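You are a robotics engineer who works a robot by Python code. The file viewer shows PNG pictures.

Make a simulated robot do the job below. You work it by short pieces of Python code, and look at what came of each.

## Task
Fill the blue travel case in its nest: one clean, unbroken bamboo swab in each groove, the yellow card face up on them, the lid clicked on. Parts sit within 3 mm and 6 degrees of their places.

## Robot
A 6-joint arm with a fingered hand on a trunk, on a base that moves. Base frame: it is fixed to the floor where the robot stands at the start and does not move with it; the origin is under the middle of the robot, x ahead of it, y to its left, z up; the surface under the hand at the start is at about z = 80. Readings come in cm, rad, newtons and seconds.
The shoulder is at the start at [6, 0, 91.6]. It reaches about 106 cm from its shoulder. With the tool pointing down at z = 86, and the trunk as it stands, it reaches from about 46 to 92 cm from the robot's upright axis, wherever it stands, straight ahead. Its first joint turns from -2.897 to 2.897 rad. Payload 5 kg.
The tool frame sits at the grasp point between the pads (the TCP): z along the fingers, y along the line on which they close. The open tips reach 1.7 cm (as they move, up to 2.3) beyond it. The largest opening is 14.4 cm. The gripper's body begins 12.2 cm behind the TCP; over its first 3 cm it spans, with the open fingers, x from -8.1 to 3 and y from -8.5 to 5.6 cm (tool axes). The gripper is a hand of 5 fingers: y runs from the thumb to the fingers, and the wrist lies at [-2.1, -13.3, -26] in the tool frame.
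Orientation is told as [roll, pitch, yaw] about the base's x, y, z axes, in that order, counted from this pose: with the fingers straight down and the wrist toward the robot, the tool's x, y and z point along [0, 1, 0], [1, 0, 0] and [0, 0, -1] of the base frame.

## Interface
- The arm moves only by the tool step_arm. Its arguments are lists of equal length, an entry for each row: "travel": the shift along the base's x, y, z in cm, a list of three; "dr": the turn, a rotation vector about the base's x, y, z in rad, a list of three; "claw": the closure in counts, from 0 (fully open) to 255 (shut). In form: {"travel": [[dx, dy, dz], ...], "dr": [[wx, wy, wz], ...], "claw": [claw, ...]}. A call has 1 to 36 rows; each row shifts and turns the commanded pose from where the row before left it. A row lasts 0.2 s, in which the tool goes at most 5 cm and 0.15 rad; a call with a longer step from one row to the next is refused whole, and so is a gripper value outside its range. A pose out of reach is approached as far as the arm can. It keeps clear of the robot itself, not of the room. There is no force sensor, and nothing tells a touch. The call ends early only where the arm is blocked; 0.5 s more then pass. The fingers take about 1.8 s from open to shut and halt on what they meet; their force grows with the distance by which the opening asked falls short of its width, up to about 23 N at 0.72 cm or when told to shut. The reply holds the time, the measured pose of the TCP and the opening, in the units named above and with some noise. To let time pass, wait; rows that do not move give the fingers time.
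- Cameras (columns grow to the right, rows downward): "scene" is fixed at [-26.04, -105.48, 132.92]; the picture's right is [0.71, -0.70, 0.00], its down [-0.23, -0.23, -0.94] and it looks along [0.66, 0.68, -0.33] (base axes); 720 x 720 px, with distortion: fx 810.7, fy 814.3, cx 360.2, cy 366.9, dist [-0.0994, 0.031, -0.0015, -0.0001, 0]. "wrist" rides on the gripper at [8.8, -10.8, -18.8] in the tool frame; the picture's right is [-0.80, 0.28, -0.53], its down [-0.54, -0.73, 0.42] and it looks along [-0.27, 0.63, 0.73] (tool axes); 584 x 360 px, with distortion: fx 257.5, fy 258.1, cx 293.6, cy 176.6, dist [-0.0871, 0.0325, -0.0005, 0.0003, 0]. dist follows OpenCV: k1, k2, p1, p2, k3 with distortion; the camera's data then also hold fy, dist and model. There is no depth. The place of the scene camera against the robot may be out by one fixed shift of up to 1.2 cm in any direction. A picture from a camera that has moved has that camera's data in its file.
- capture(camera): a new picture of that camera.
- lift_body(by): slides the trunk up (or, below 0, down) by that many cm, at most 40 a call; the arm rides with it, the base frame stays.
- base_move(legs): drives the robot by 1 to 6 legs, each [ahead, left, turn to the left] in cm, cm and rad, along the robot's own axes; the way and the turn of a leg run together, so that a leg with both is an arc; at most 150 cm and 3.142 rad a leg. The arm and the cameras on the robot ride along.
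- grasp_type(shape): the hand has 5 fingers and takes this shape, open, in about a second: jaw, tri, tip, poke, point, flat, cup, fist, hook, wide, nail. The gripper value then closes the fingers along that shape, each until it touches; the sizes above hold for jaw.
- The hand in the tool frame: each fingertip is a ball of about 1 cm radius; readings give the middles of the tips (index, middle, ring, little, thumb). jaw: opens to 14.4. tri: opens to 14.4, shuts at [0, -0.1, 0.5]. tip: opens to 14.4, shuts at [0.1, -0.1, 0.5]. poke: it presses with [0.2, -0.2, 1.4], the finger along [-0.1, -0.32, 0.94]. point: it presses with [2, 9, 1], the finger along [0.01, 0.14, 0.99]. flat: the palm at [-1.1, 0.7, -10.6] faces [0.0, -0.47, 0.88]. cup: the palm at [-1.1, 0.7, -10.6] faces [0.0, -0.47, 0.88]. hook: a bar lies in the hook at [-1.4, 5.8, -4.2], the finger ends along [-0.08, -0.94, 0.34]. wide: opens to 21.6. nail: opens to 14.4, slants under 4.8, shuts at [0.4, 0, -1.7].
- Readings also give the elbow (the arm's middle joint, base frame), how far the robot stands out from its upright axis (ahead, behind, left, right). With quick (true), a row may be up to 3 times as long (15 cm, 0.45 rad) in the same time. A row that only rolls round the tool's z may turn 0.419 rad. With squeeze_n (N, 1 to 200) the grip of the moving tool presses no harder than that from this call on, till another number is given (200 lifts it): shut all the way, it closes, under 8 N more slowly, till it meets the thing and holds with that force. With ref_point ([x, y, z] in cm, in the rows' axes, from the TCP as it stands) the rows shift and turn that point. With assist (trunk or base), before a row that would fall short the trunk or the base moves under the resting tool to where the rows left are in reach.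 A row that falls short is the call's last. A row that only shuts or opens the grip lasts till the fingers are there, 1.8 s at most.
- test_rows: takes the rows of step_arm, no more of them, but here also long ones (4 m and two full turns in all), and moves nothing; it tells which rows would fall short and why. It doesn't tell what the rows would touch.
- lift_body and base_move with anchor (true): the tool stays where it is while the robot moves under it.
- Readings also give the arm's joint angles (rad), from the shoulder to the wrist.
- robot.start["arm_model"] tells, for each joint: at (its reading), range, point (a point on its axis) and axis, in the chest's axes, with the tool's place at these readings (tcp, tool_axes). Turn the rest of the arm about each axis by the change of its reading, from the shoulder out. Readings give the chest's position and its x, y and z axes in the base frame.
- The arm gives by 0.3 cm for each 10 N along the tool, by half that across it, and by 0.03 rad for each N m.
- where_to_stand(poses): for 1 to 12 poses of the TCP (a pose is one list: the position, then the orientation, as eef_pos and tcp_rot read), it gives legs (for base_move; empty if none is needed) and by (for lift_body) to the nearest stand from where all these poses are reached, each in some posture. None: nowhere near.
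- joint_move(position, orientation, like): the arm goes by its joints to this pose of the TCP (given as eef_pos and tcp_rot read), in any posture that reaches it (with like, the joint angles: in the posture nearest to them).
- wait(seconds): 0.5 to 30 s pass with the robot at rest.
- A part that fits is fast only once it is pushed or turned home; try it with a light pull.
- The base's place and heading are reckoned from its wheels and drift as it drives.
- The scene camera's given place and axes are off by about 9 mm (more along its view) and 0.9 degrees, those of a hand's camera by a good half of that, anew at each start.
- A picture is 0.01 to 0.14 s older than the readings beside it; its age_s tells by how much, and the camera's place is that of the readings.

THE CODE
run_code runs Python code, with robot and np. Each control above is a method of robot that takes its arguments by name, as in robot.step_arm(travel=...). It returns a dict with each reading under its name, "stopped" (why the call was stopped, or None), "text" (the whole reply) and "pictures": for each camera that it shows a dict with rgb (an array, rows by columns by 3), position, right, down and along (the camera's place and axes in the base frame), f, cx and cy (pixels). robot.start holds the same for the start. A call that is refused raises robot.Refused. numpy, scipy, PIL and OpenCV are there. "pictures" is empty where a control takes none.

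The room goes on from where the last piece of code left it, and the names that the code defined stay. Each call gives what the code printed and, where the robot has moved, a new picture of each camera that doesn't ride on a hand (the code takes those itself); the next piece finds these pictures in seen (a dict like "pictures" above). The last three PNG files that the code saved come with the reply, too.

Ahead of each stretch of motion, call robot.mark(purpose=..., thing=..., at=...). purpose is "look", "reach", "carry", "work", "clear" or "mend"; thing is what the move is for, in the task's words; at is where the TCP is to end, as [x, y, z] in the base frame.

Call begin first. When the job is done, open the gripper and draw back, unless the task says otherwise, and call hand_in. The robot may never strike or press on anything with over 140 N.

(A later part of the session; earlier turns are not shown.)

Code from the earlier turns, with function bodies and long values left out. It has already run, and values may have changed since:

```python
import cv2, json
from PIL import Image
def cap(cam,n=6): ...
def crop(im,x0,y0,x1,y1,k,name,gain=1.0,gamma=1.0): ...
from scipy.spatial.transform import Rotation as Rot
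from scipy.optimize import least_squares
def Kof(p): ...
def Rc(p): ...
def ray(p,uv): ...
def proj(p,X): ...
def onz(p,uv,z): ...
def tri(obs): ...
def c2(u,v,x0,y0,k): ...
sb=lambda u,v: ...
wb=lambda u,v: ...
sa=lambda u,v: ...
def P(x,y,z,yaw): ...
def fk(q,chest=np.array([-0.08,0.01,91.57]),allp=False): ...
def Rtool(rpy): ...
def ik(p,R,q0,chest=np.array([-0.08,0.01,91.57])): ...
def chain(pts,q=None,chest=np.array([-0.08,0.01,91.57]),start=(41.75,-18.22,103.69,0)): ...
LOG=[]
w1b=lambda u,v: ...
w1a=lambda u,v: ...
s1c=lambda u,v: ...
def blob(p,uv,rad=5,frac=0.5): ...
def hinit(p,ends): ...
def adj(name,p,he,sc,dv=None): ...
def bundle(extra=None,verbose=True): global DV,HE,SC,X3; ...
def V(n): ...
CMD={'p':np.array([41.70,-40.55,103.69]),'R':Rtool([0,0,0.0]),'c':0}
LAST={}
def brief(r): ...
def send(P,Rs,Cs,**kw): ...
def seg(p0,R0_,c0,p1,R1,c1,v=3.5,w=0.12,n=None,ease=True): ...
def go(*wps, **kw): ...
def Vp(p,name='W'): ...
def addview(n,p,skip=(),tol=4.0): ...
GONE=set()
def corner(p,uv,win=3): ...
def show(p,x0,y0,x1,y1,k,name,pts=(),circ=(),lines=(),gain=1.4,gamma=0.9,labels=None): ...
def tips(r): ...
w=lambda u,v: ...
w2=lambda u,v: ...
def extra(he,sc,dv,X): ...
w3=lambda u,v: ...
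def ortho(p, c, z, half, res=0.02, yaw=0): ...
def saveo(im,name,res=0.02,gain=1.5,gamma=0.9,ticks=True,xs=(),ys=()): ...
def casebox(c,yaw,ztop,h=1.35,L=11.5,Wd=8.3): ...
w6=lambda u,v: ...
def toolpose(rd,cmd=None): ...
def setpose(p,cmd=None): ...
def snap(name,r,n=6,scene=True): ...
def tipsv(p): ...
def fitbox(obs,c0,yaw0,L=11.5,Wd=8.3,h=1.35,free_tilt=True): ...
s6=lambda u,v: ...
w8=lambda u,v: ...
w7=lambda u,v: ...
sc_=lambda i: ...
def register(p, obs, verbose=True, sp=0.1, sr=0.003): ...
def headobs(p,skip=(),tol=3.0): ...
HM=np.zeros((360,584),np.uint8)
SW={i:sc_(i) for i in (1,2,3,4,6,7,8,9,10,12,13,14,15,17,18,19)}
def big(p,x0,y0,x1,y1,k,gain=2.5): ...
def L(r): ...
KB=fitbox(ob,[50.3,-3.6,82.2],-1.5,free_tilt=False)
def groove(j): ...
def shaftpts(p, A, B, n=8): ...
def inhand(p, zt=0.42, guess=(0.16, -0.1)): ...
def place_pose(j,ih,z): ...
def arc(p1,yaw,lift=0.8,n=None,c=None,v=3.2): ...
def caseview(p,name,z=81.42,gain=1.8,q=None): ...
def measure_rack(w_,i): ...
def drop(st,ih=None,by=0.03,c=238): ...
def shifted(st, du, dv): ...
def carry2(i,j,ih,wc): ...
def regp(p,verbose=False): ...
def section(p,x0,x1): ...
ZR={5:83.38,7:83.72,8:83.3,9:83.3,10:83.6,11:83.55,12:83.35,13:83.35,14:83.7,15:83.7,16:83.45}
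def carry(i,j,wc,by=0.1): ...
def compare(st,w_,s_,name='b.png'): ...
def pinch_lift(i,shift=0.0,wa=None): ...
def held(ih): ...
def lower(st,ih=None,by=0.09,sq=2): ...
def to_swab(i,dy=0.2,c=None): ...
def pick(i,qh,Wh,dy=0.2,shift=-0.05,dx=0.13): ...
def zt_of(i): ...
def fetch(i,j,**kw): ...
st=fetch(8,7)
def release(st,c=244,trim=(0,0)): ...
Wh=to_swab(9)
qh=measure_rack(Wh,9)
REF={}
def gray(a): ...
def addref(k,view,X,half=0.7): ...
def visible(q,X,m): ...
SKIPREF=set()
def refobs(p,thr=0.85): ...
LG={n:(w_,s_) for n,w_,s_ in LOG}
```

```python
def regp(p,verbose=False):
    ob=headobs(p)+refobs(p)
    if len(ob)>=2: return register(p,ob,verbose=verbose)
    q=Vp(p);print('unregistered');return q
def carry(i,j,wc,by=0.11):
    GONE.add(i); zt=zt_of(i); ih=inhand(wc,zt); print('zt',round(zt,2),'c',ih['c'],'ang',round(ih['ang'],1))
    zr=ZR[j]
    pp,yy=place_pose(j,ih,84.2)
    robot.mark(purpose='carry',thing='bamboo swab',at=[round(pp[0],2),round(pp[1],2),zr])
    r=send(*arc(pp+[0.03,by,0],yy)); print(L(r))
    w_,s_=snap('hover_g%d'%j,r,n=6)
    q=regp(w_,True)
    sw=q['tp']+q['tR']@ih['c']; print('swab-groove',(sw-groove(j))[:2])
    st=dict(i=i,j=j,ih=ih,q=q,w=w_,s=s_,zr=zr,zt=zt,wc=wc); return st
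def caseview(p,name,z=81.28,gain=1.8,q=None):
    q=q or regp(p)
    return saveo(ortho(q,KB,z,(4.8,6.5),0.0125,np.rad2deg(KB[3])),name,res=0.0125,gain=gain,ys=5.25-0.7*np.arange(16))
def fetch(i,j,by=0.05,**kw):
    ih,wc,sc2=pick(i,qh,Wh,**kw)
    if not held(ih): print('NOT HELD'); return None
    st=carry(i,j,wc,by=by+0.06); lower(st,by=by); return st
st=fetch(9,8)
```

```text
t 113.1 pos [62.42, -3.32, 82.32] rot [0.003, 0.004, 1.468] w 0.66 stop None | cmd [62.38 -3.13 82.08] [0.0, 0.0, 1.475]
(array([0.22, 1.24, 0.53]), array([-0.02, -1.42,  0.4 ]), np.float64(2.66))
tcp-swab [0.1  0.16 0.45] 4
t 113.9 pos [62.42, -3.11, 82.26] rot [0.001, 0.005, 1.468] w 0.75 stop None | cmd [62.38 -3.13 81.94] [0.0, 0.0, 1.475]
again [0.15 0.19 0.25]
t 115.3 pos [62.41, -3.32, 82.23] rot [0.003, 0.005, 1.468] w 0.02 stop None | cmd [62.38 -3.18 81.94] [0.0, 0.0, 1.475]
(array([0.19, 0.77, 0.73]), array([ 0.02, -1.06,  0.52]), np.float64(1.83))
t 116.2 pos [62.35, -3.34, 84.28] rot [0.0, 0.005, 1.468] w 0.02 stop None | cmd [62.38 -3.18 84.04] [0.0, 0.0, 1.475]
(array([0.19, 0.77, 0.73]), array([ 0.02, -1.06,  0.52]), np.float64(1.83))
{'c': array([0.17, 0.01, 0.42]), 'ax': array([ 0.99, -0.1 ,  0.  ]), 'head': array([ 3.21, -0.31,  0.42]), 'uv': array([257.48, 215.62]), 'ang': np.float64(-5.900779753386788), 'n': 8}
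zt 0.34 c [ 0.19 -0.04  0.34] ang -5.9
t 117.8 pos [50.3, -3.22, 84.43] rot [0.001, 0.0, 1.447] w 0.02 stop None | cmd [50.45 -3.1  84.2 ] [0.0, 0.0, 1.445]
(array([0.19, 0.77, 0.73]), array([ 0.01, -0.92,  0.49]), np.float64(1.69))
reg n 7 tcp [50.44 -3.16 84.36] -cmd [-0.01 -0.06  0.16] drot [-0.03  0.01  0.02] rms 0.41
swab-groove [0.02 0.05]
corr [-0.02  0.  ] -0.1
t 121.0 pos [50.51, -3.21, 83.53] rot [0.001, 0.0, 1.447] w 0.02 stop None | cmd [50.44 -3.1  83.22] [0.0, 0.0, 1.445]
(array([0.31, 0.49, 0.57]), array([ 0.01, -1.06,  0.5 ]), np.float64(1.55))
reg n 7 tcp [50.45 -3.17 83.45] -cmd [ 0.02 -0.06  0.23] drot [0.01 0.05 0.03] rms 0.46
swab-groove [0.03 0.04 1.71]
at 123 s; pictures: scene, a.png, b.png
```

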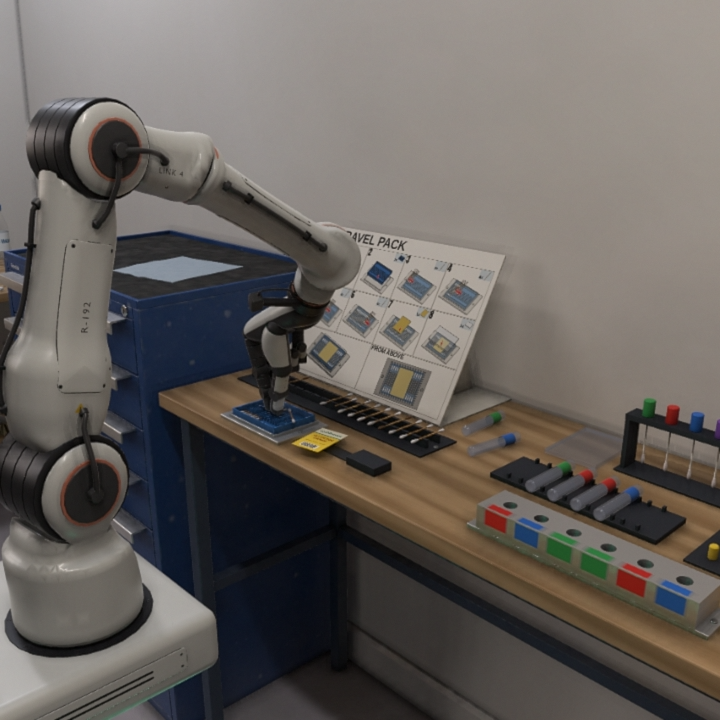

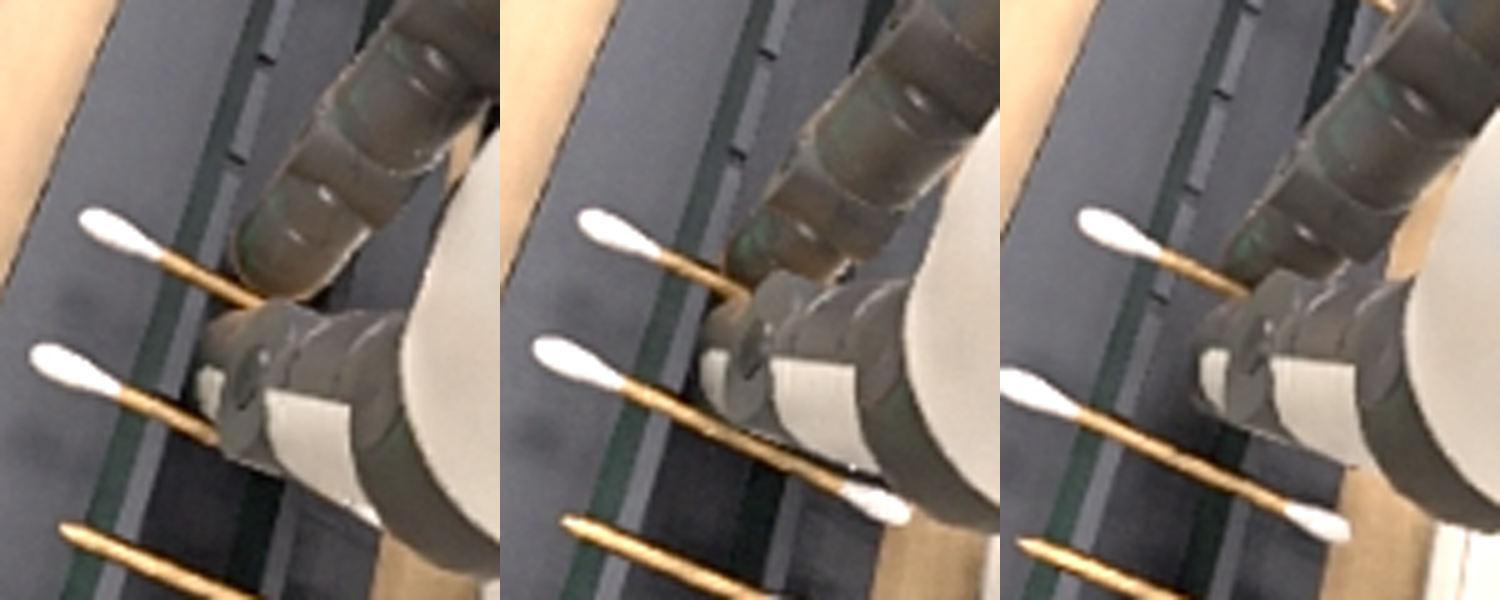

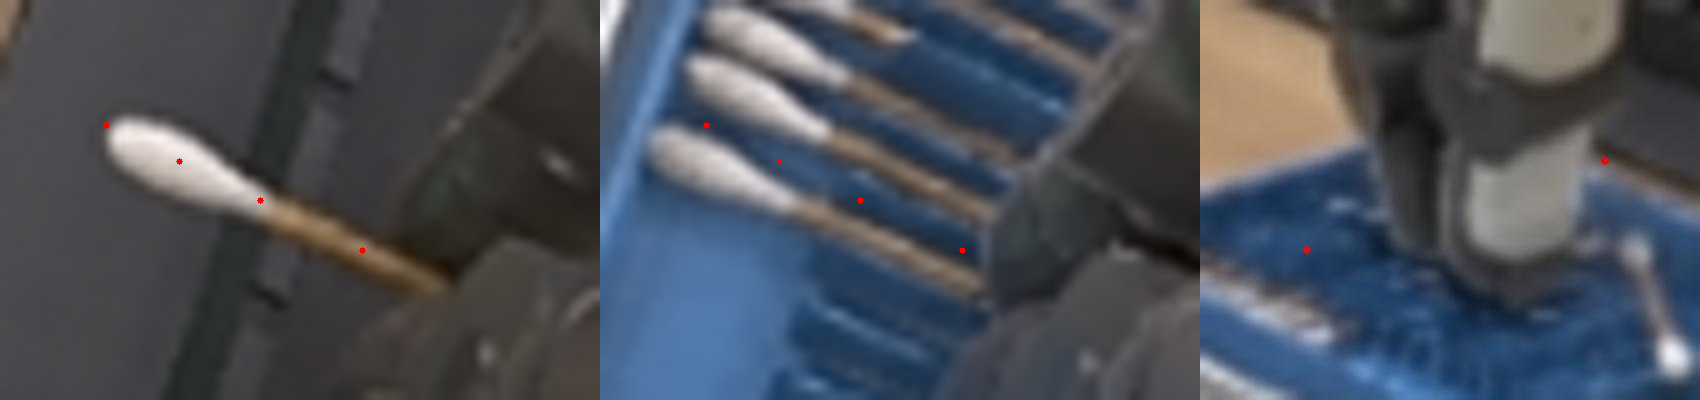

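```python
LG={n:(w_,s_) for n,w_,s_ in LOG}
wl=cap('wrist',8);wl['read']=LAST['r'];wl['cmd']=(CMD['p'].copy(),CMD['R'].copy());setpose(wl,wl['cmd']);sl=cap('scene',10)
caseview(wl,'c.png',z=81.7)
Image.fromarray(np.hstack([big(LG['hover_g8'][0],190,180,340,340,5,1.6),big(wl,190,180,340,340,5,1.6)])).save('a.png')
Image.fromarray(np.hstack([big(LG['hover_g8'][1],245,385,325,440,10,1.8),big(sl,245,385,325,440,10,1.8)])).save('b.png')
```

```text
at 129 s; pictures: c.png, a.png, b.png
```

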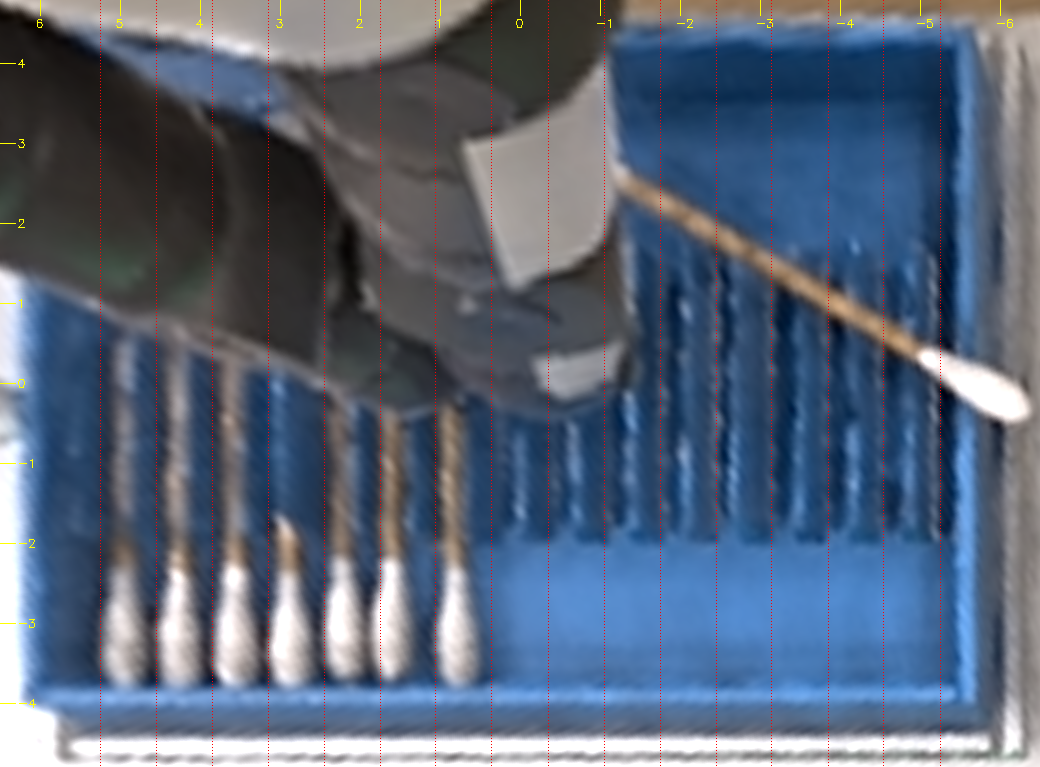

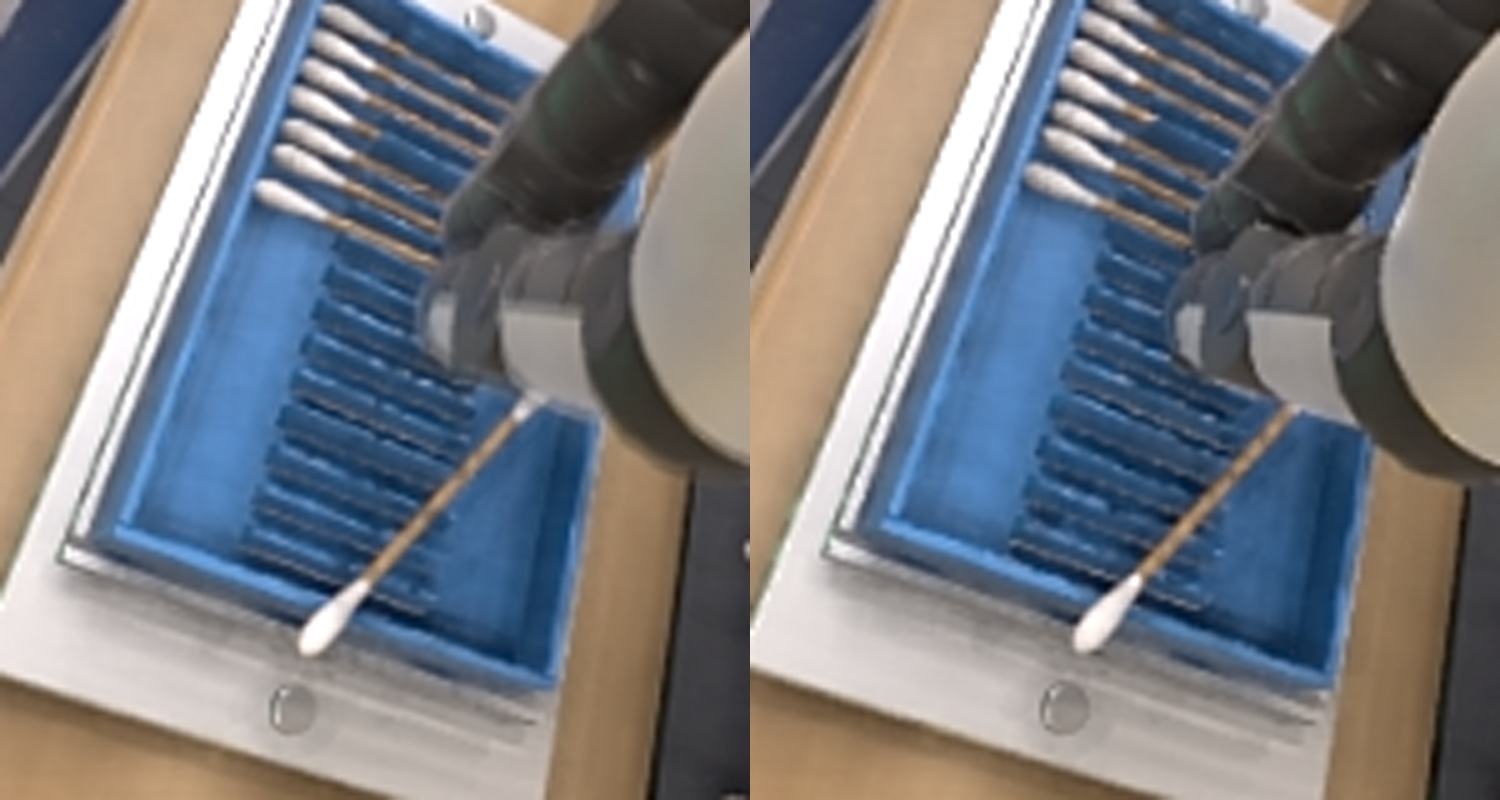

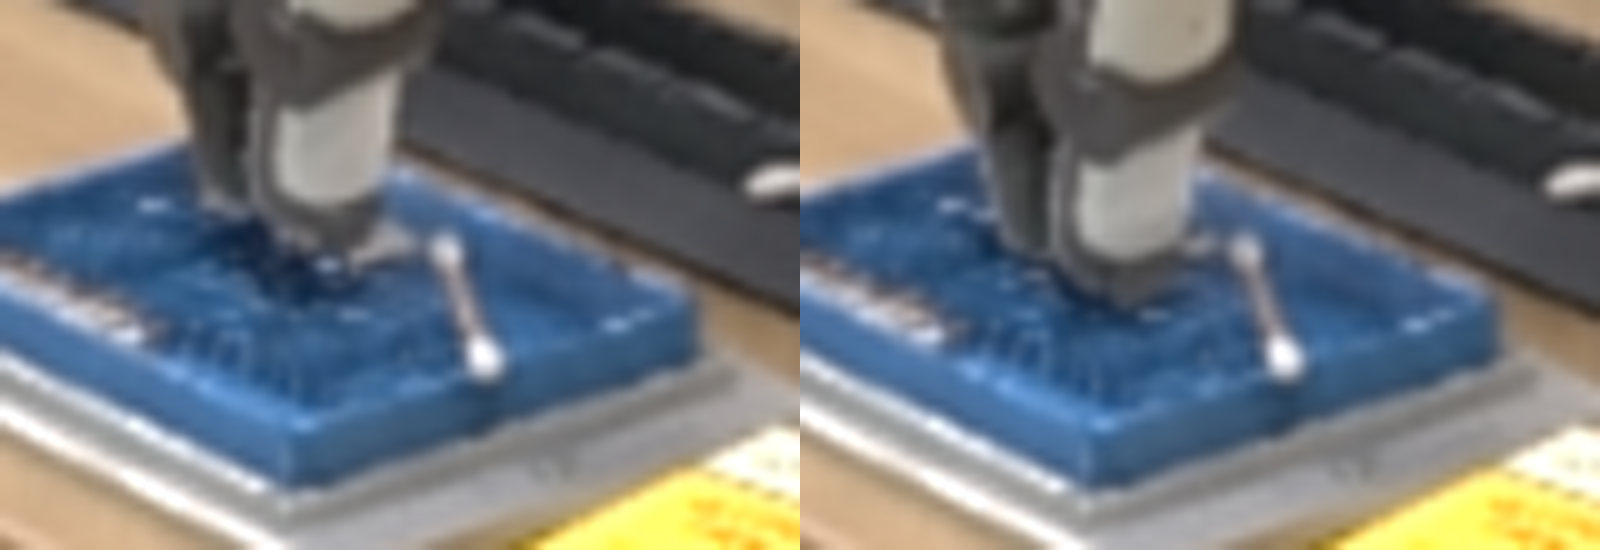

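```python
ph=LG['hover_g8'][0];qh8=regp(ph);ql=regp(wl);qs=Vp(sl,'S')
Rk=Rot.from_euler('z',KB[3]).as_matrix()
tocase=lambda X:np.c_[((np.atleast_2d(X)-KB[:3])@Rk)[:,:2],np.atleast_2d(X)[:,2]]
fromcase=lambda x,y,z:np.r_[(KB[:3]+Rk@[x,y,0])[:2],z]
show(qh8,235,245,315,320,14,'a.png',gain=1.5)
show(qs,275,400,310,430,30,'b.png',gain=1.8)
print(tocase(CMD['p']))
```

```text
[[ 0.21  0.48 83.22]]
at 129 s; pictures: a.png, b.png
```

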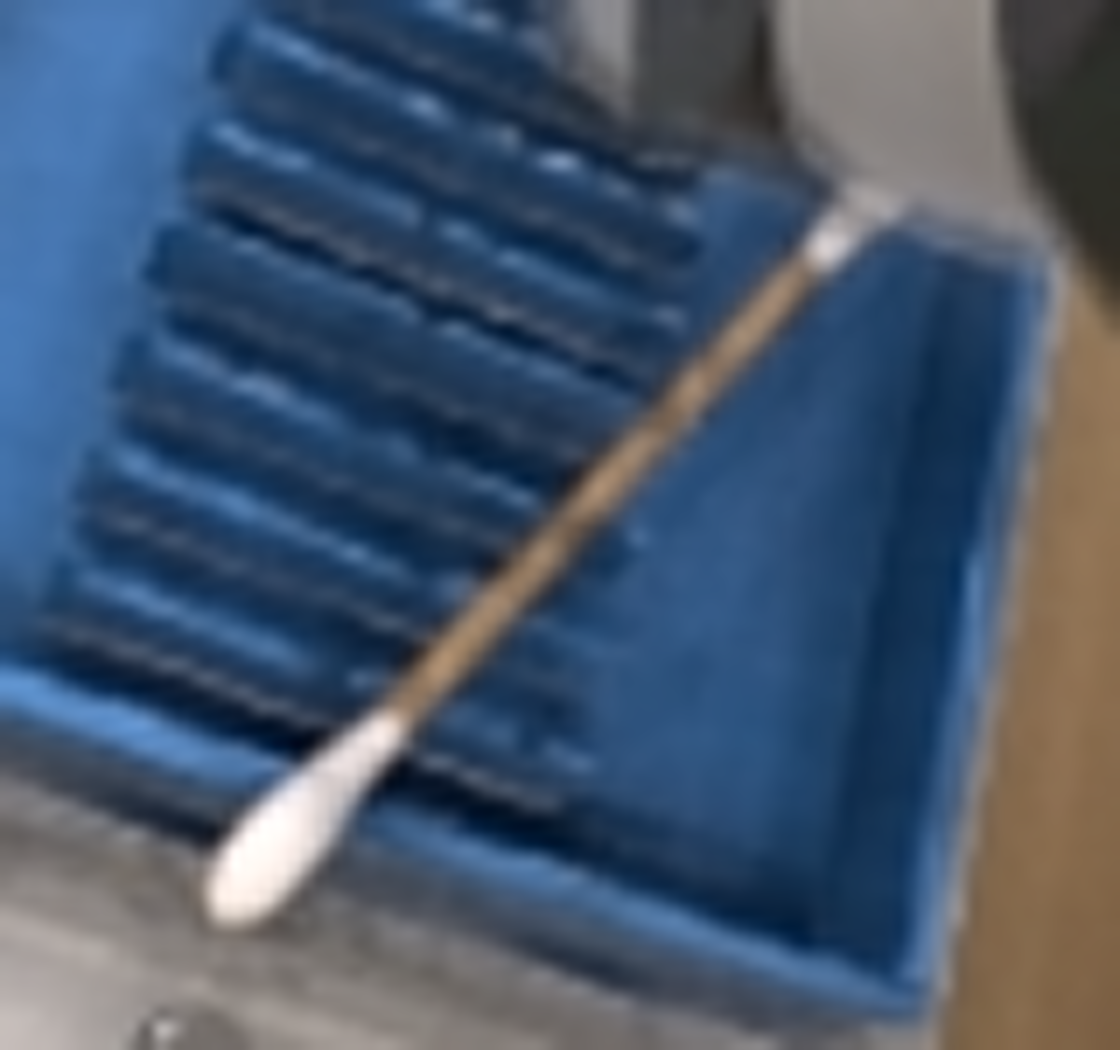

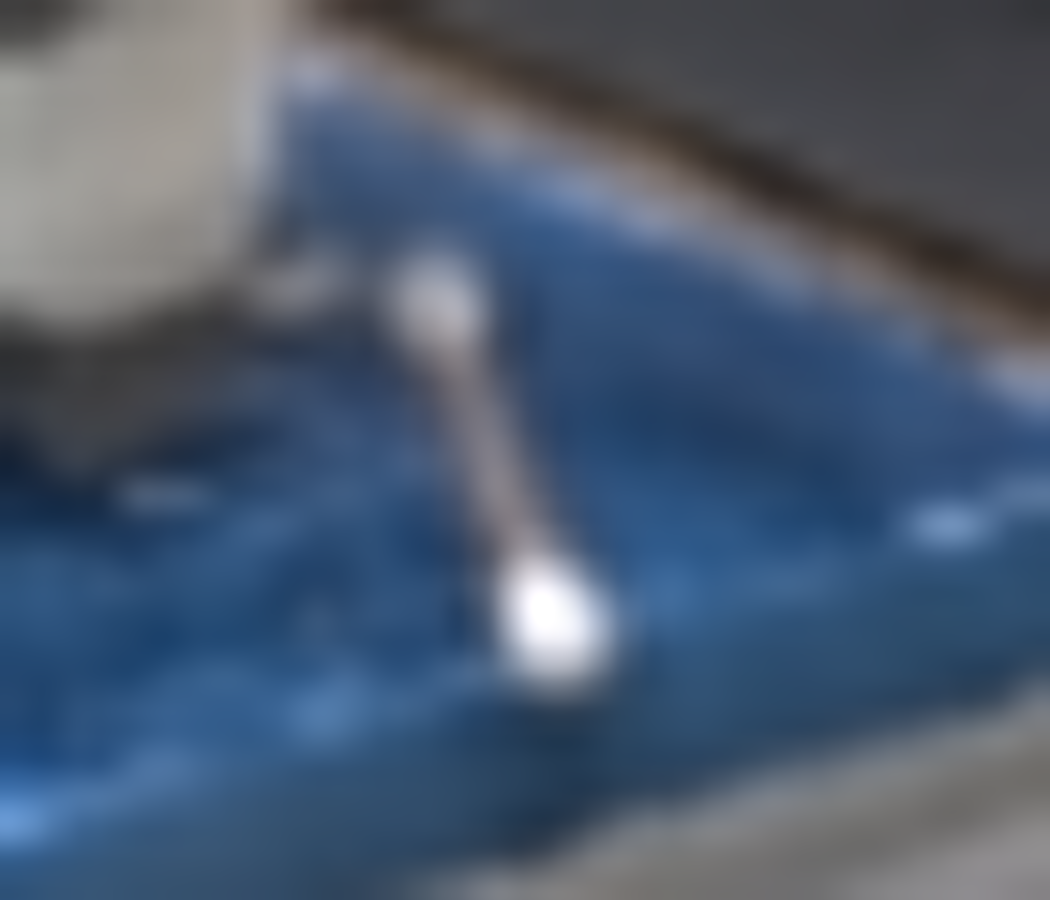

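```python
def fitswab(obs,x0):
    # obs: (camera, t along axis, uv, sigma)
    def pt(x,t): return x[:3]+t*np.array([np.cos(x[3])*np.cos(x[4]),np.sin(x[3])*np.cos(x[4]),np.sin(x[4])])
    r=least_squares(lambda x:np.concatenate([(proj(p,pt(x,t))[0]-uv)/sg for p,t,uv,sg in obs]),x0)
    x=r.x;print('centre',tocase(x[:3]),'az',np.rad2deg(x[3]-KB[3]).round(1),'pitch',np.rad2deg(x[4]).round(1),'res',r.fun.round(1))
    for t in(-3.77,-3.05,3.05,3.77): print('  t',t,tocase(pt(x,t)))
    return x
a14=lambda u,v:c2(u,v,235,245,14);s30=lambda u,v:c2(u,v,275,400,30)
xs=fitswab([(qh8,-3.77,a14(218,918),.4),(qh8,-3.05,a14(292,828),.4),(qh8,-2.18,a14(395,722),.4),(qh8,2.18,a14(818,258),.4),(qs,-3.1,s30(553,622),.3),(qs,3.1,s30(440,303),.3)],np.r_[fromcase(1.5,-3.2,82.2),1.0,0])
```

```text
centre [[ 1.24 -3.29 82.17]] az 58.5 pitch -4.6 res [-0.8 -0.1  1.2 -0.5  0.2 -0.4 -1.1  1.4  0.6  0.4 -0.7 -1. ]
  t -3.77 [[-0.72 -6.5  82.47]]
  t -3.05 [[-0.35 -5.88 82.42]]
  t 3.05 [[ 2.83 -0.7  81.92]]
  t 3.77 [[ 3.2  -0.09 81.86]]
at 129 s; pictures: none, as the robot has not moved
```

```python
BC=np.array([0.0,-0.06,0.22])
YK=90+np.rad2deg(KB[3])
def tcp_for_thumb(x,y,z): return fromcase(x,y+1.40,z)-BC
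robot.mark(purpose='mend',thing='bamboo swab',at=tcp_for_thumb(2.95,1.3,83.3).round(2).tolist())
r=go(dict(p=fromcase(1.2,1.3,84.0),yaw=86,c=244,n=1),dict(p=tcp_for_thumb(2.95,1.3,84.0),yaw=YK,n=2),dict(p=tcp_for_thumb(2.95,1.3,83.3),n=2),squeeze_n=4);print(L(r))
wm,sm=snap('mend0',r);q=regp(wm,True)
tp=q['tp']+np.array(r['fingertips'])@q['tR'].T;print(tocase(tp[[0,4]]))
Image.fromarray(big(wm,170,170,340,360,6,1.6)).save('a.png')
crop(sm['f32'],245,380,325,440,13,'b.png',1.8,0.9)
```

```text
t 130.4 pos [53.02, -1.07, 83.37] rot [0.001, 0.002, 1.548] w 0.69 stop None | cmd [53.23 -0.88 83.08] [0.0, 0.0, 1.548]
(array([0.04, 1.26, 0.59]), array([ 0.04, -1.39,  0.4 ]), np.float64(2.65))
reg n 7 tcp [53.16 -0.87 83.35] -cmd [-0.07  0.02  0.27] drot [ 0.01 -0.02  0.14] rms 0.37
[[ 2.84  4.04 82.76]
 [ 2.85  1.39 82.95]]
at 130 s; pictures: scene, a.png, b.png
```

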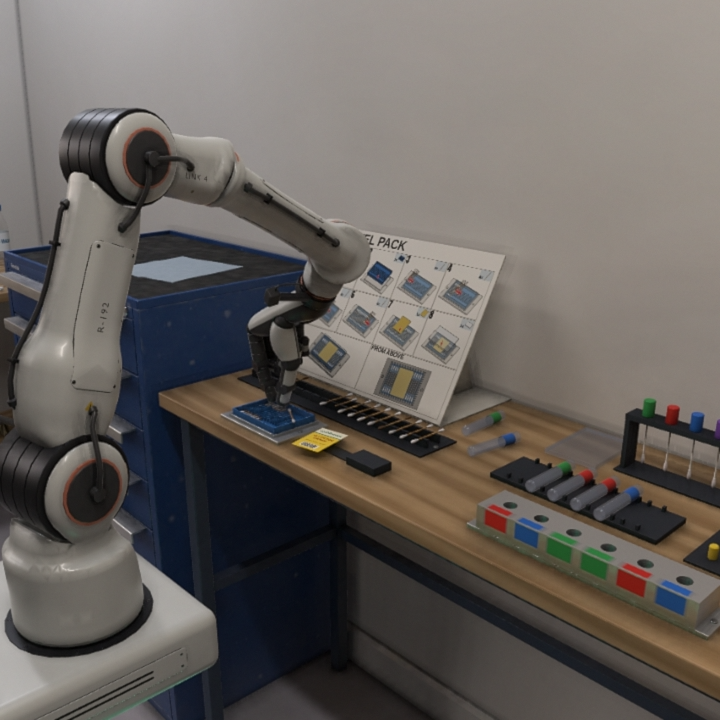

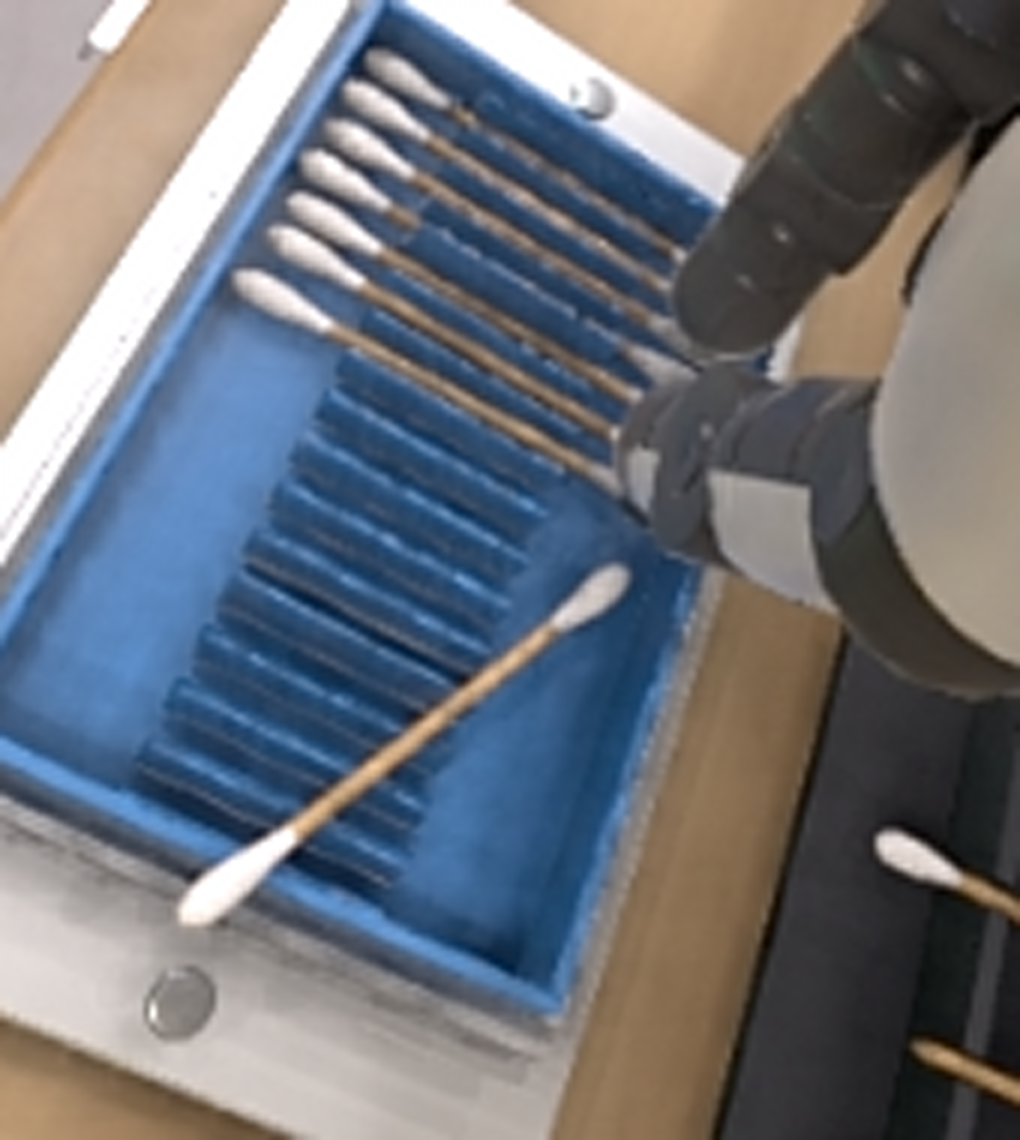

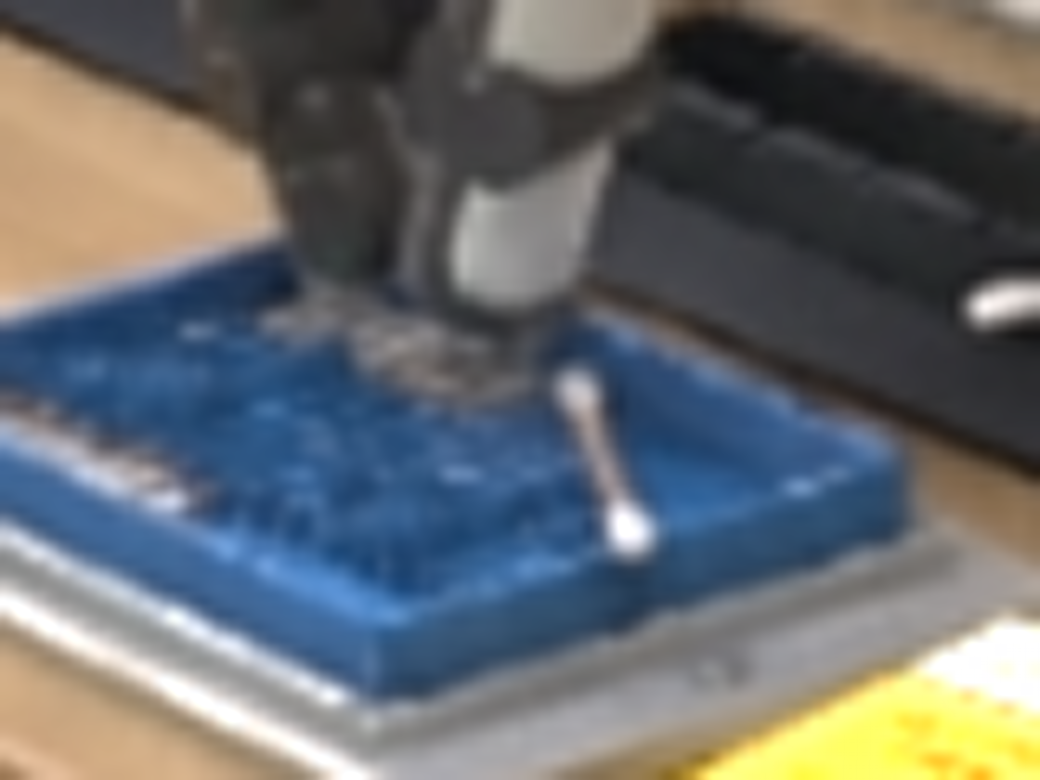

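```python
w,s=snap('resume',LAST['r'],n=6)
Image.fromarray(big(w,120,60,460,340,3)).save('a.png')
q=regp(w,True)
caseview(w,'c.png',z=81.6,q=q)
print(proj(Vp(s,'S'),KB[:3]))
Image.fromarray(big(s,300,330,460,450,6)).save('b.png')
print(BC,YK,KB)
```

```text
reg n 7 tcp [53.16 -0.86 83.35] -cmd [-0.07  0.02  0.27] drot [ 0.01 -0.01  0.14] rms 0.37
[[272.75 410.84]]
[ 0.   -0.06  0.22] 88.6879458953935 [50.22 -3.58 82.21 -0.02 -0.   -0.  ]
at 130 s; pictures: a.png, c.png, b.png
```

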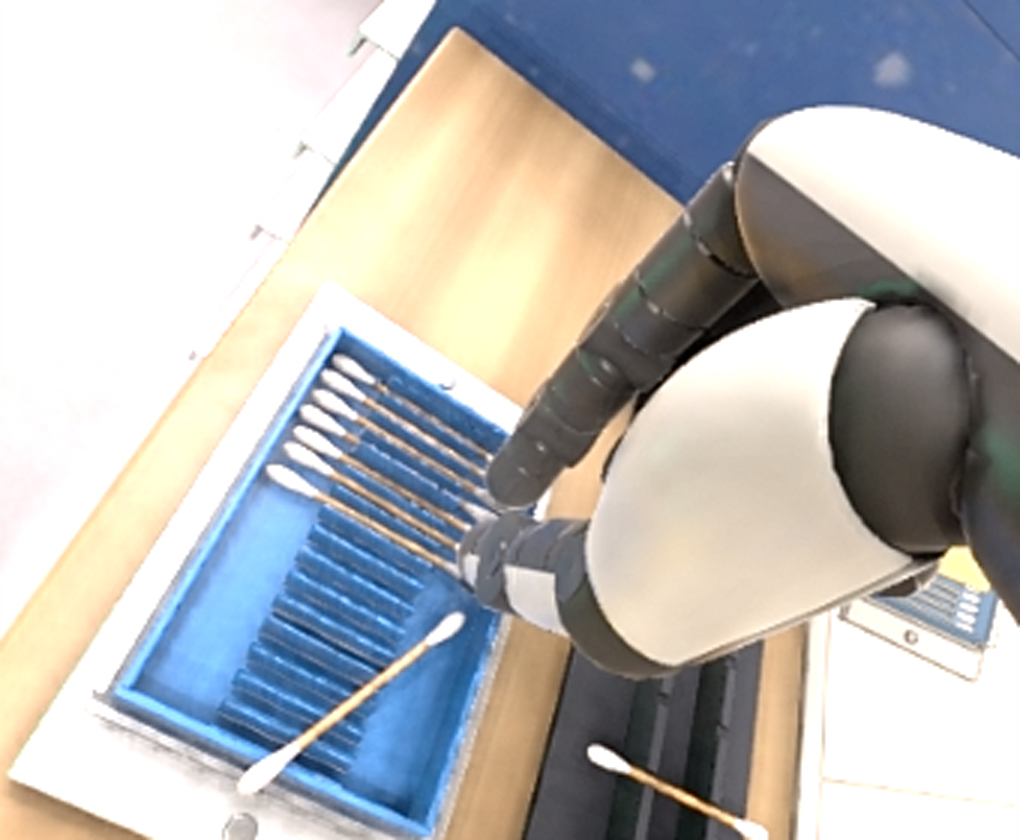

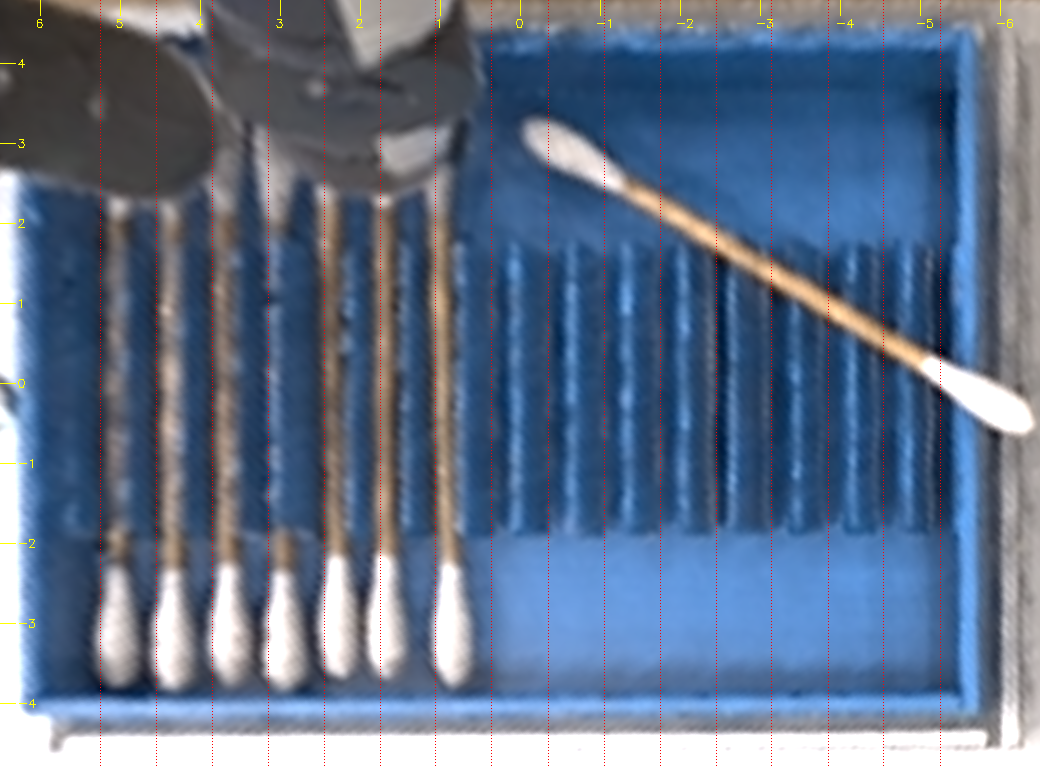

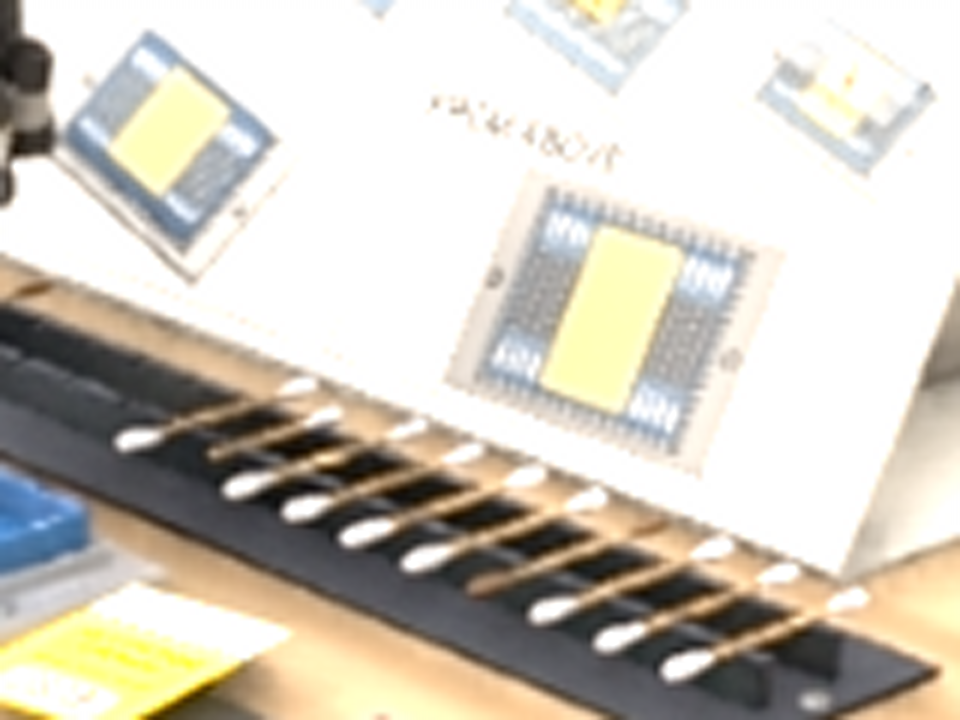

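```python
tg=tcp_for_thumb(3.0,-1.3,83.3)
robot.mark(purpose='mend',thing='bamboo swab',at=tg.round(2).tolist())
print(tg)
r=go(dict(p=tg,n=6)); print(L(r))
w,s=snap('sweep1',r,n=6)
Image.fromarray(big(w,120,100,400,360,4)).save('a.png')
q=regp(w,True)
caseview(w,'c.png',z=81.6,q=q)
Image.fromarray(big(s,220,360,340,450,8,gain=1.6)).save('b.png')
print('tcp case',tocase(q['tp']))
```

```text
[53.22 -3.48 83.08]
t 131.8 pos [53.28, -3.58, 83.4] rot [-0.001, 0.0, 1.548] w 0.7 stop None | cmd [53.22 -3.48 83.08] [0.0, 0.0, 1.548]
(array([0.04, 1.26, 0.59]), array([ 0.04, -1.39,  0.4 ]), np.float64(2.65))
reg n 8 tcp [53.22 -3.56 83.36] -cmd [-0.   -0.07  0.28] drot [-0.03  0.   -0.03] rms 0.43
tcp case [[ 3.    0.09 83.36]]
at 132 s; pictures: scene, a.png, c.png, b.png
```

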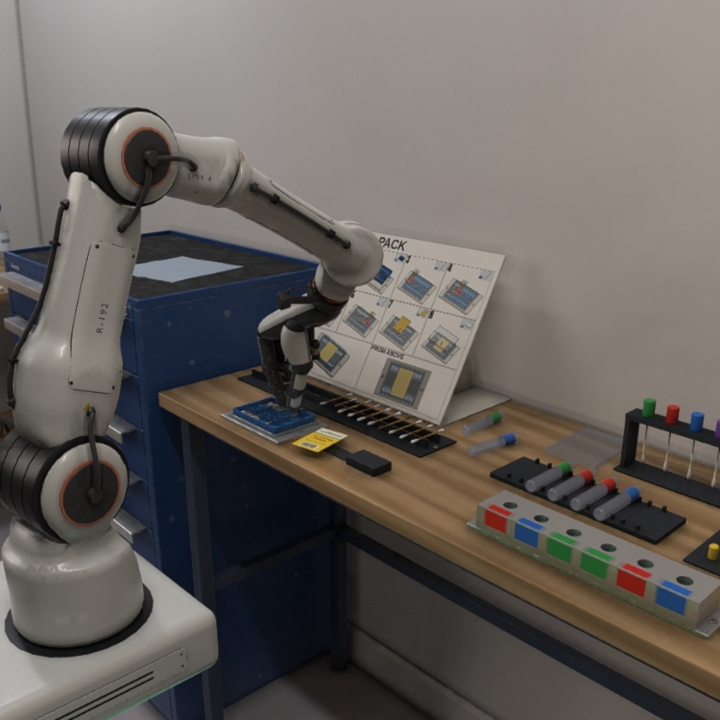

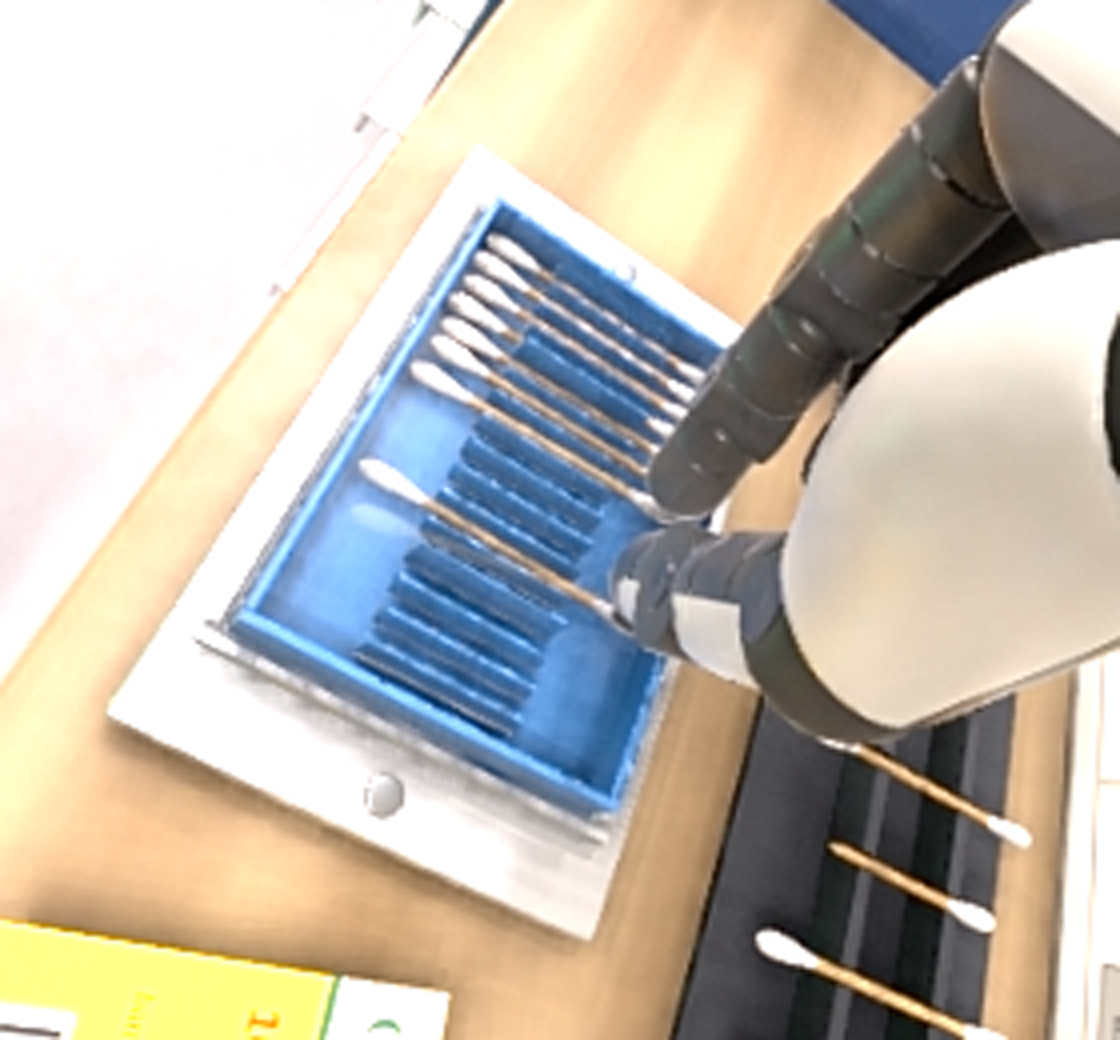

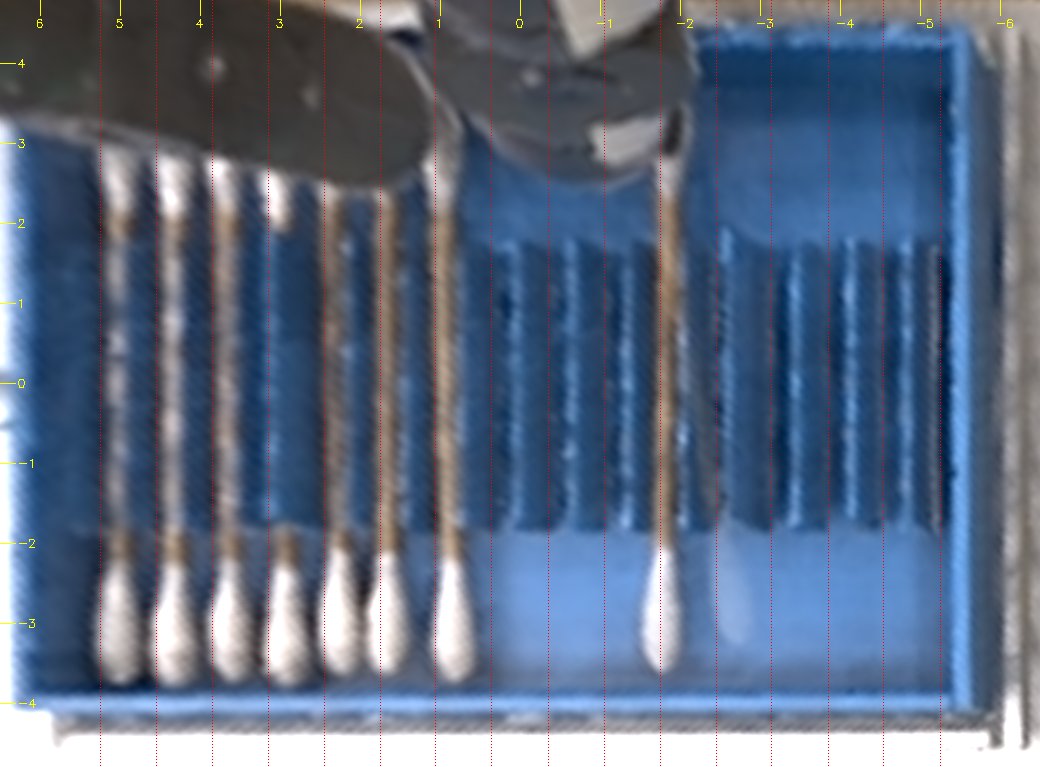

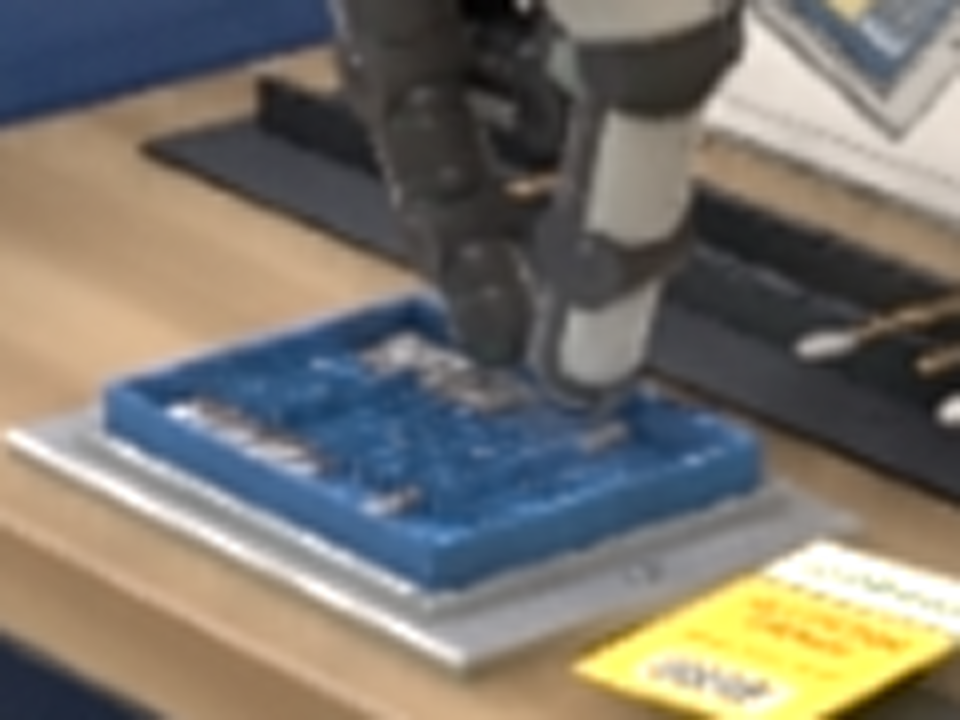

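```python
w,s=snap('sweep1b',r,n=8)
Image.fromarray(big(w,170,180,300,320,8,gain=2.0)).save('a.png')
q=regp(w,True)
caseview(w,'c.png',z=81.28,q=q)
Image.fromarray(big(s,230,390,320,440,11,gain=1.8)).save('b.png')
```

```text
reg n 8 tcp [53.21 -3.56 83.37] -cmd [-0.01 -0.08  0.29] drot [-0.04  0.02 -0.03] rms 0.41
at 132 s; pictures: a.png, c.png, b.png
```

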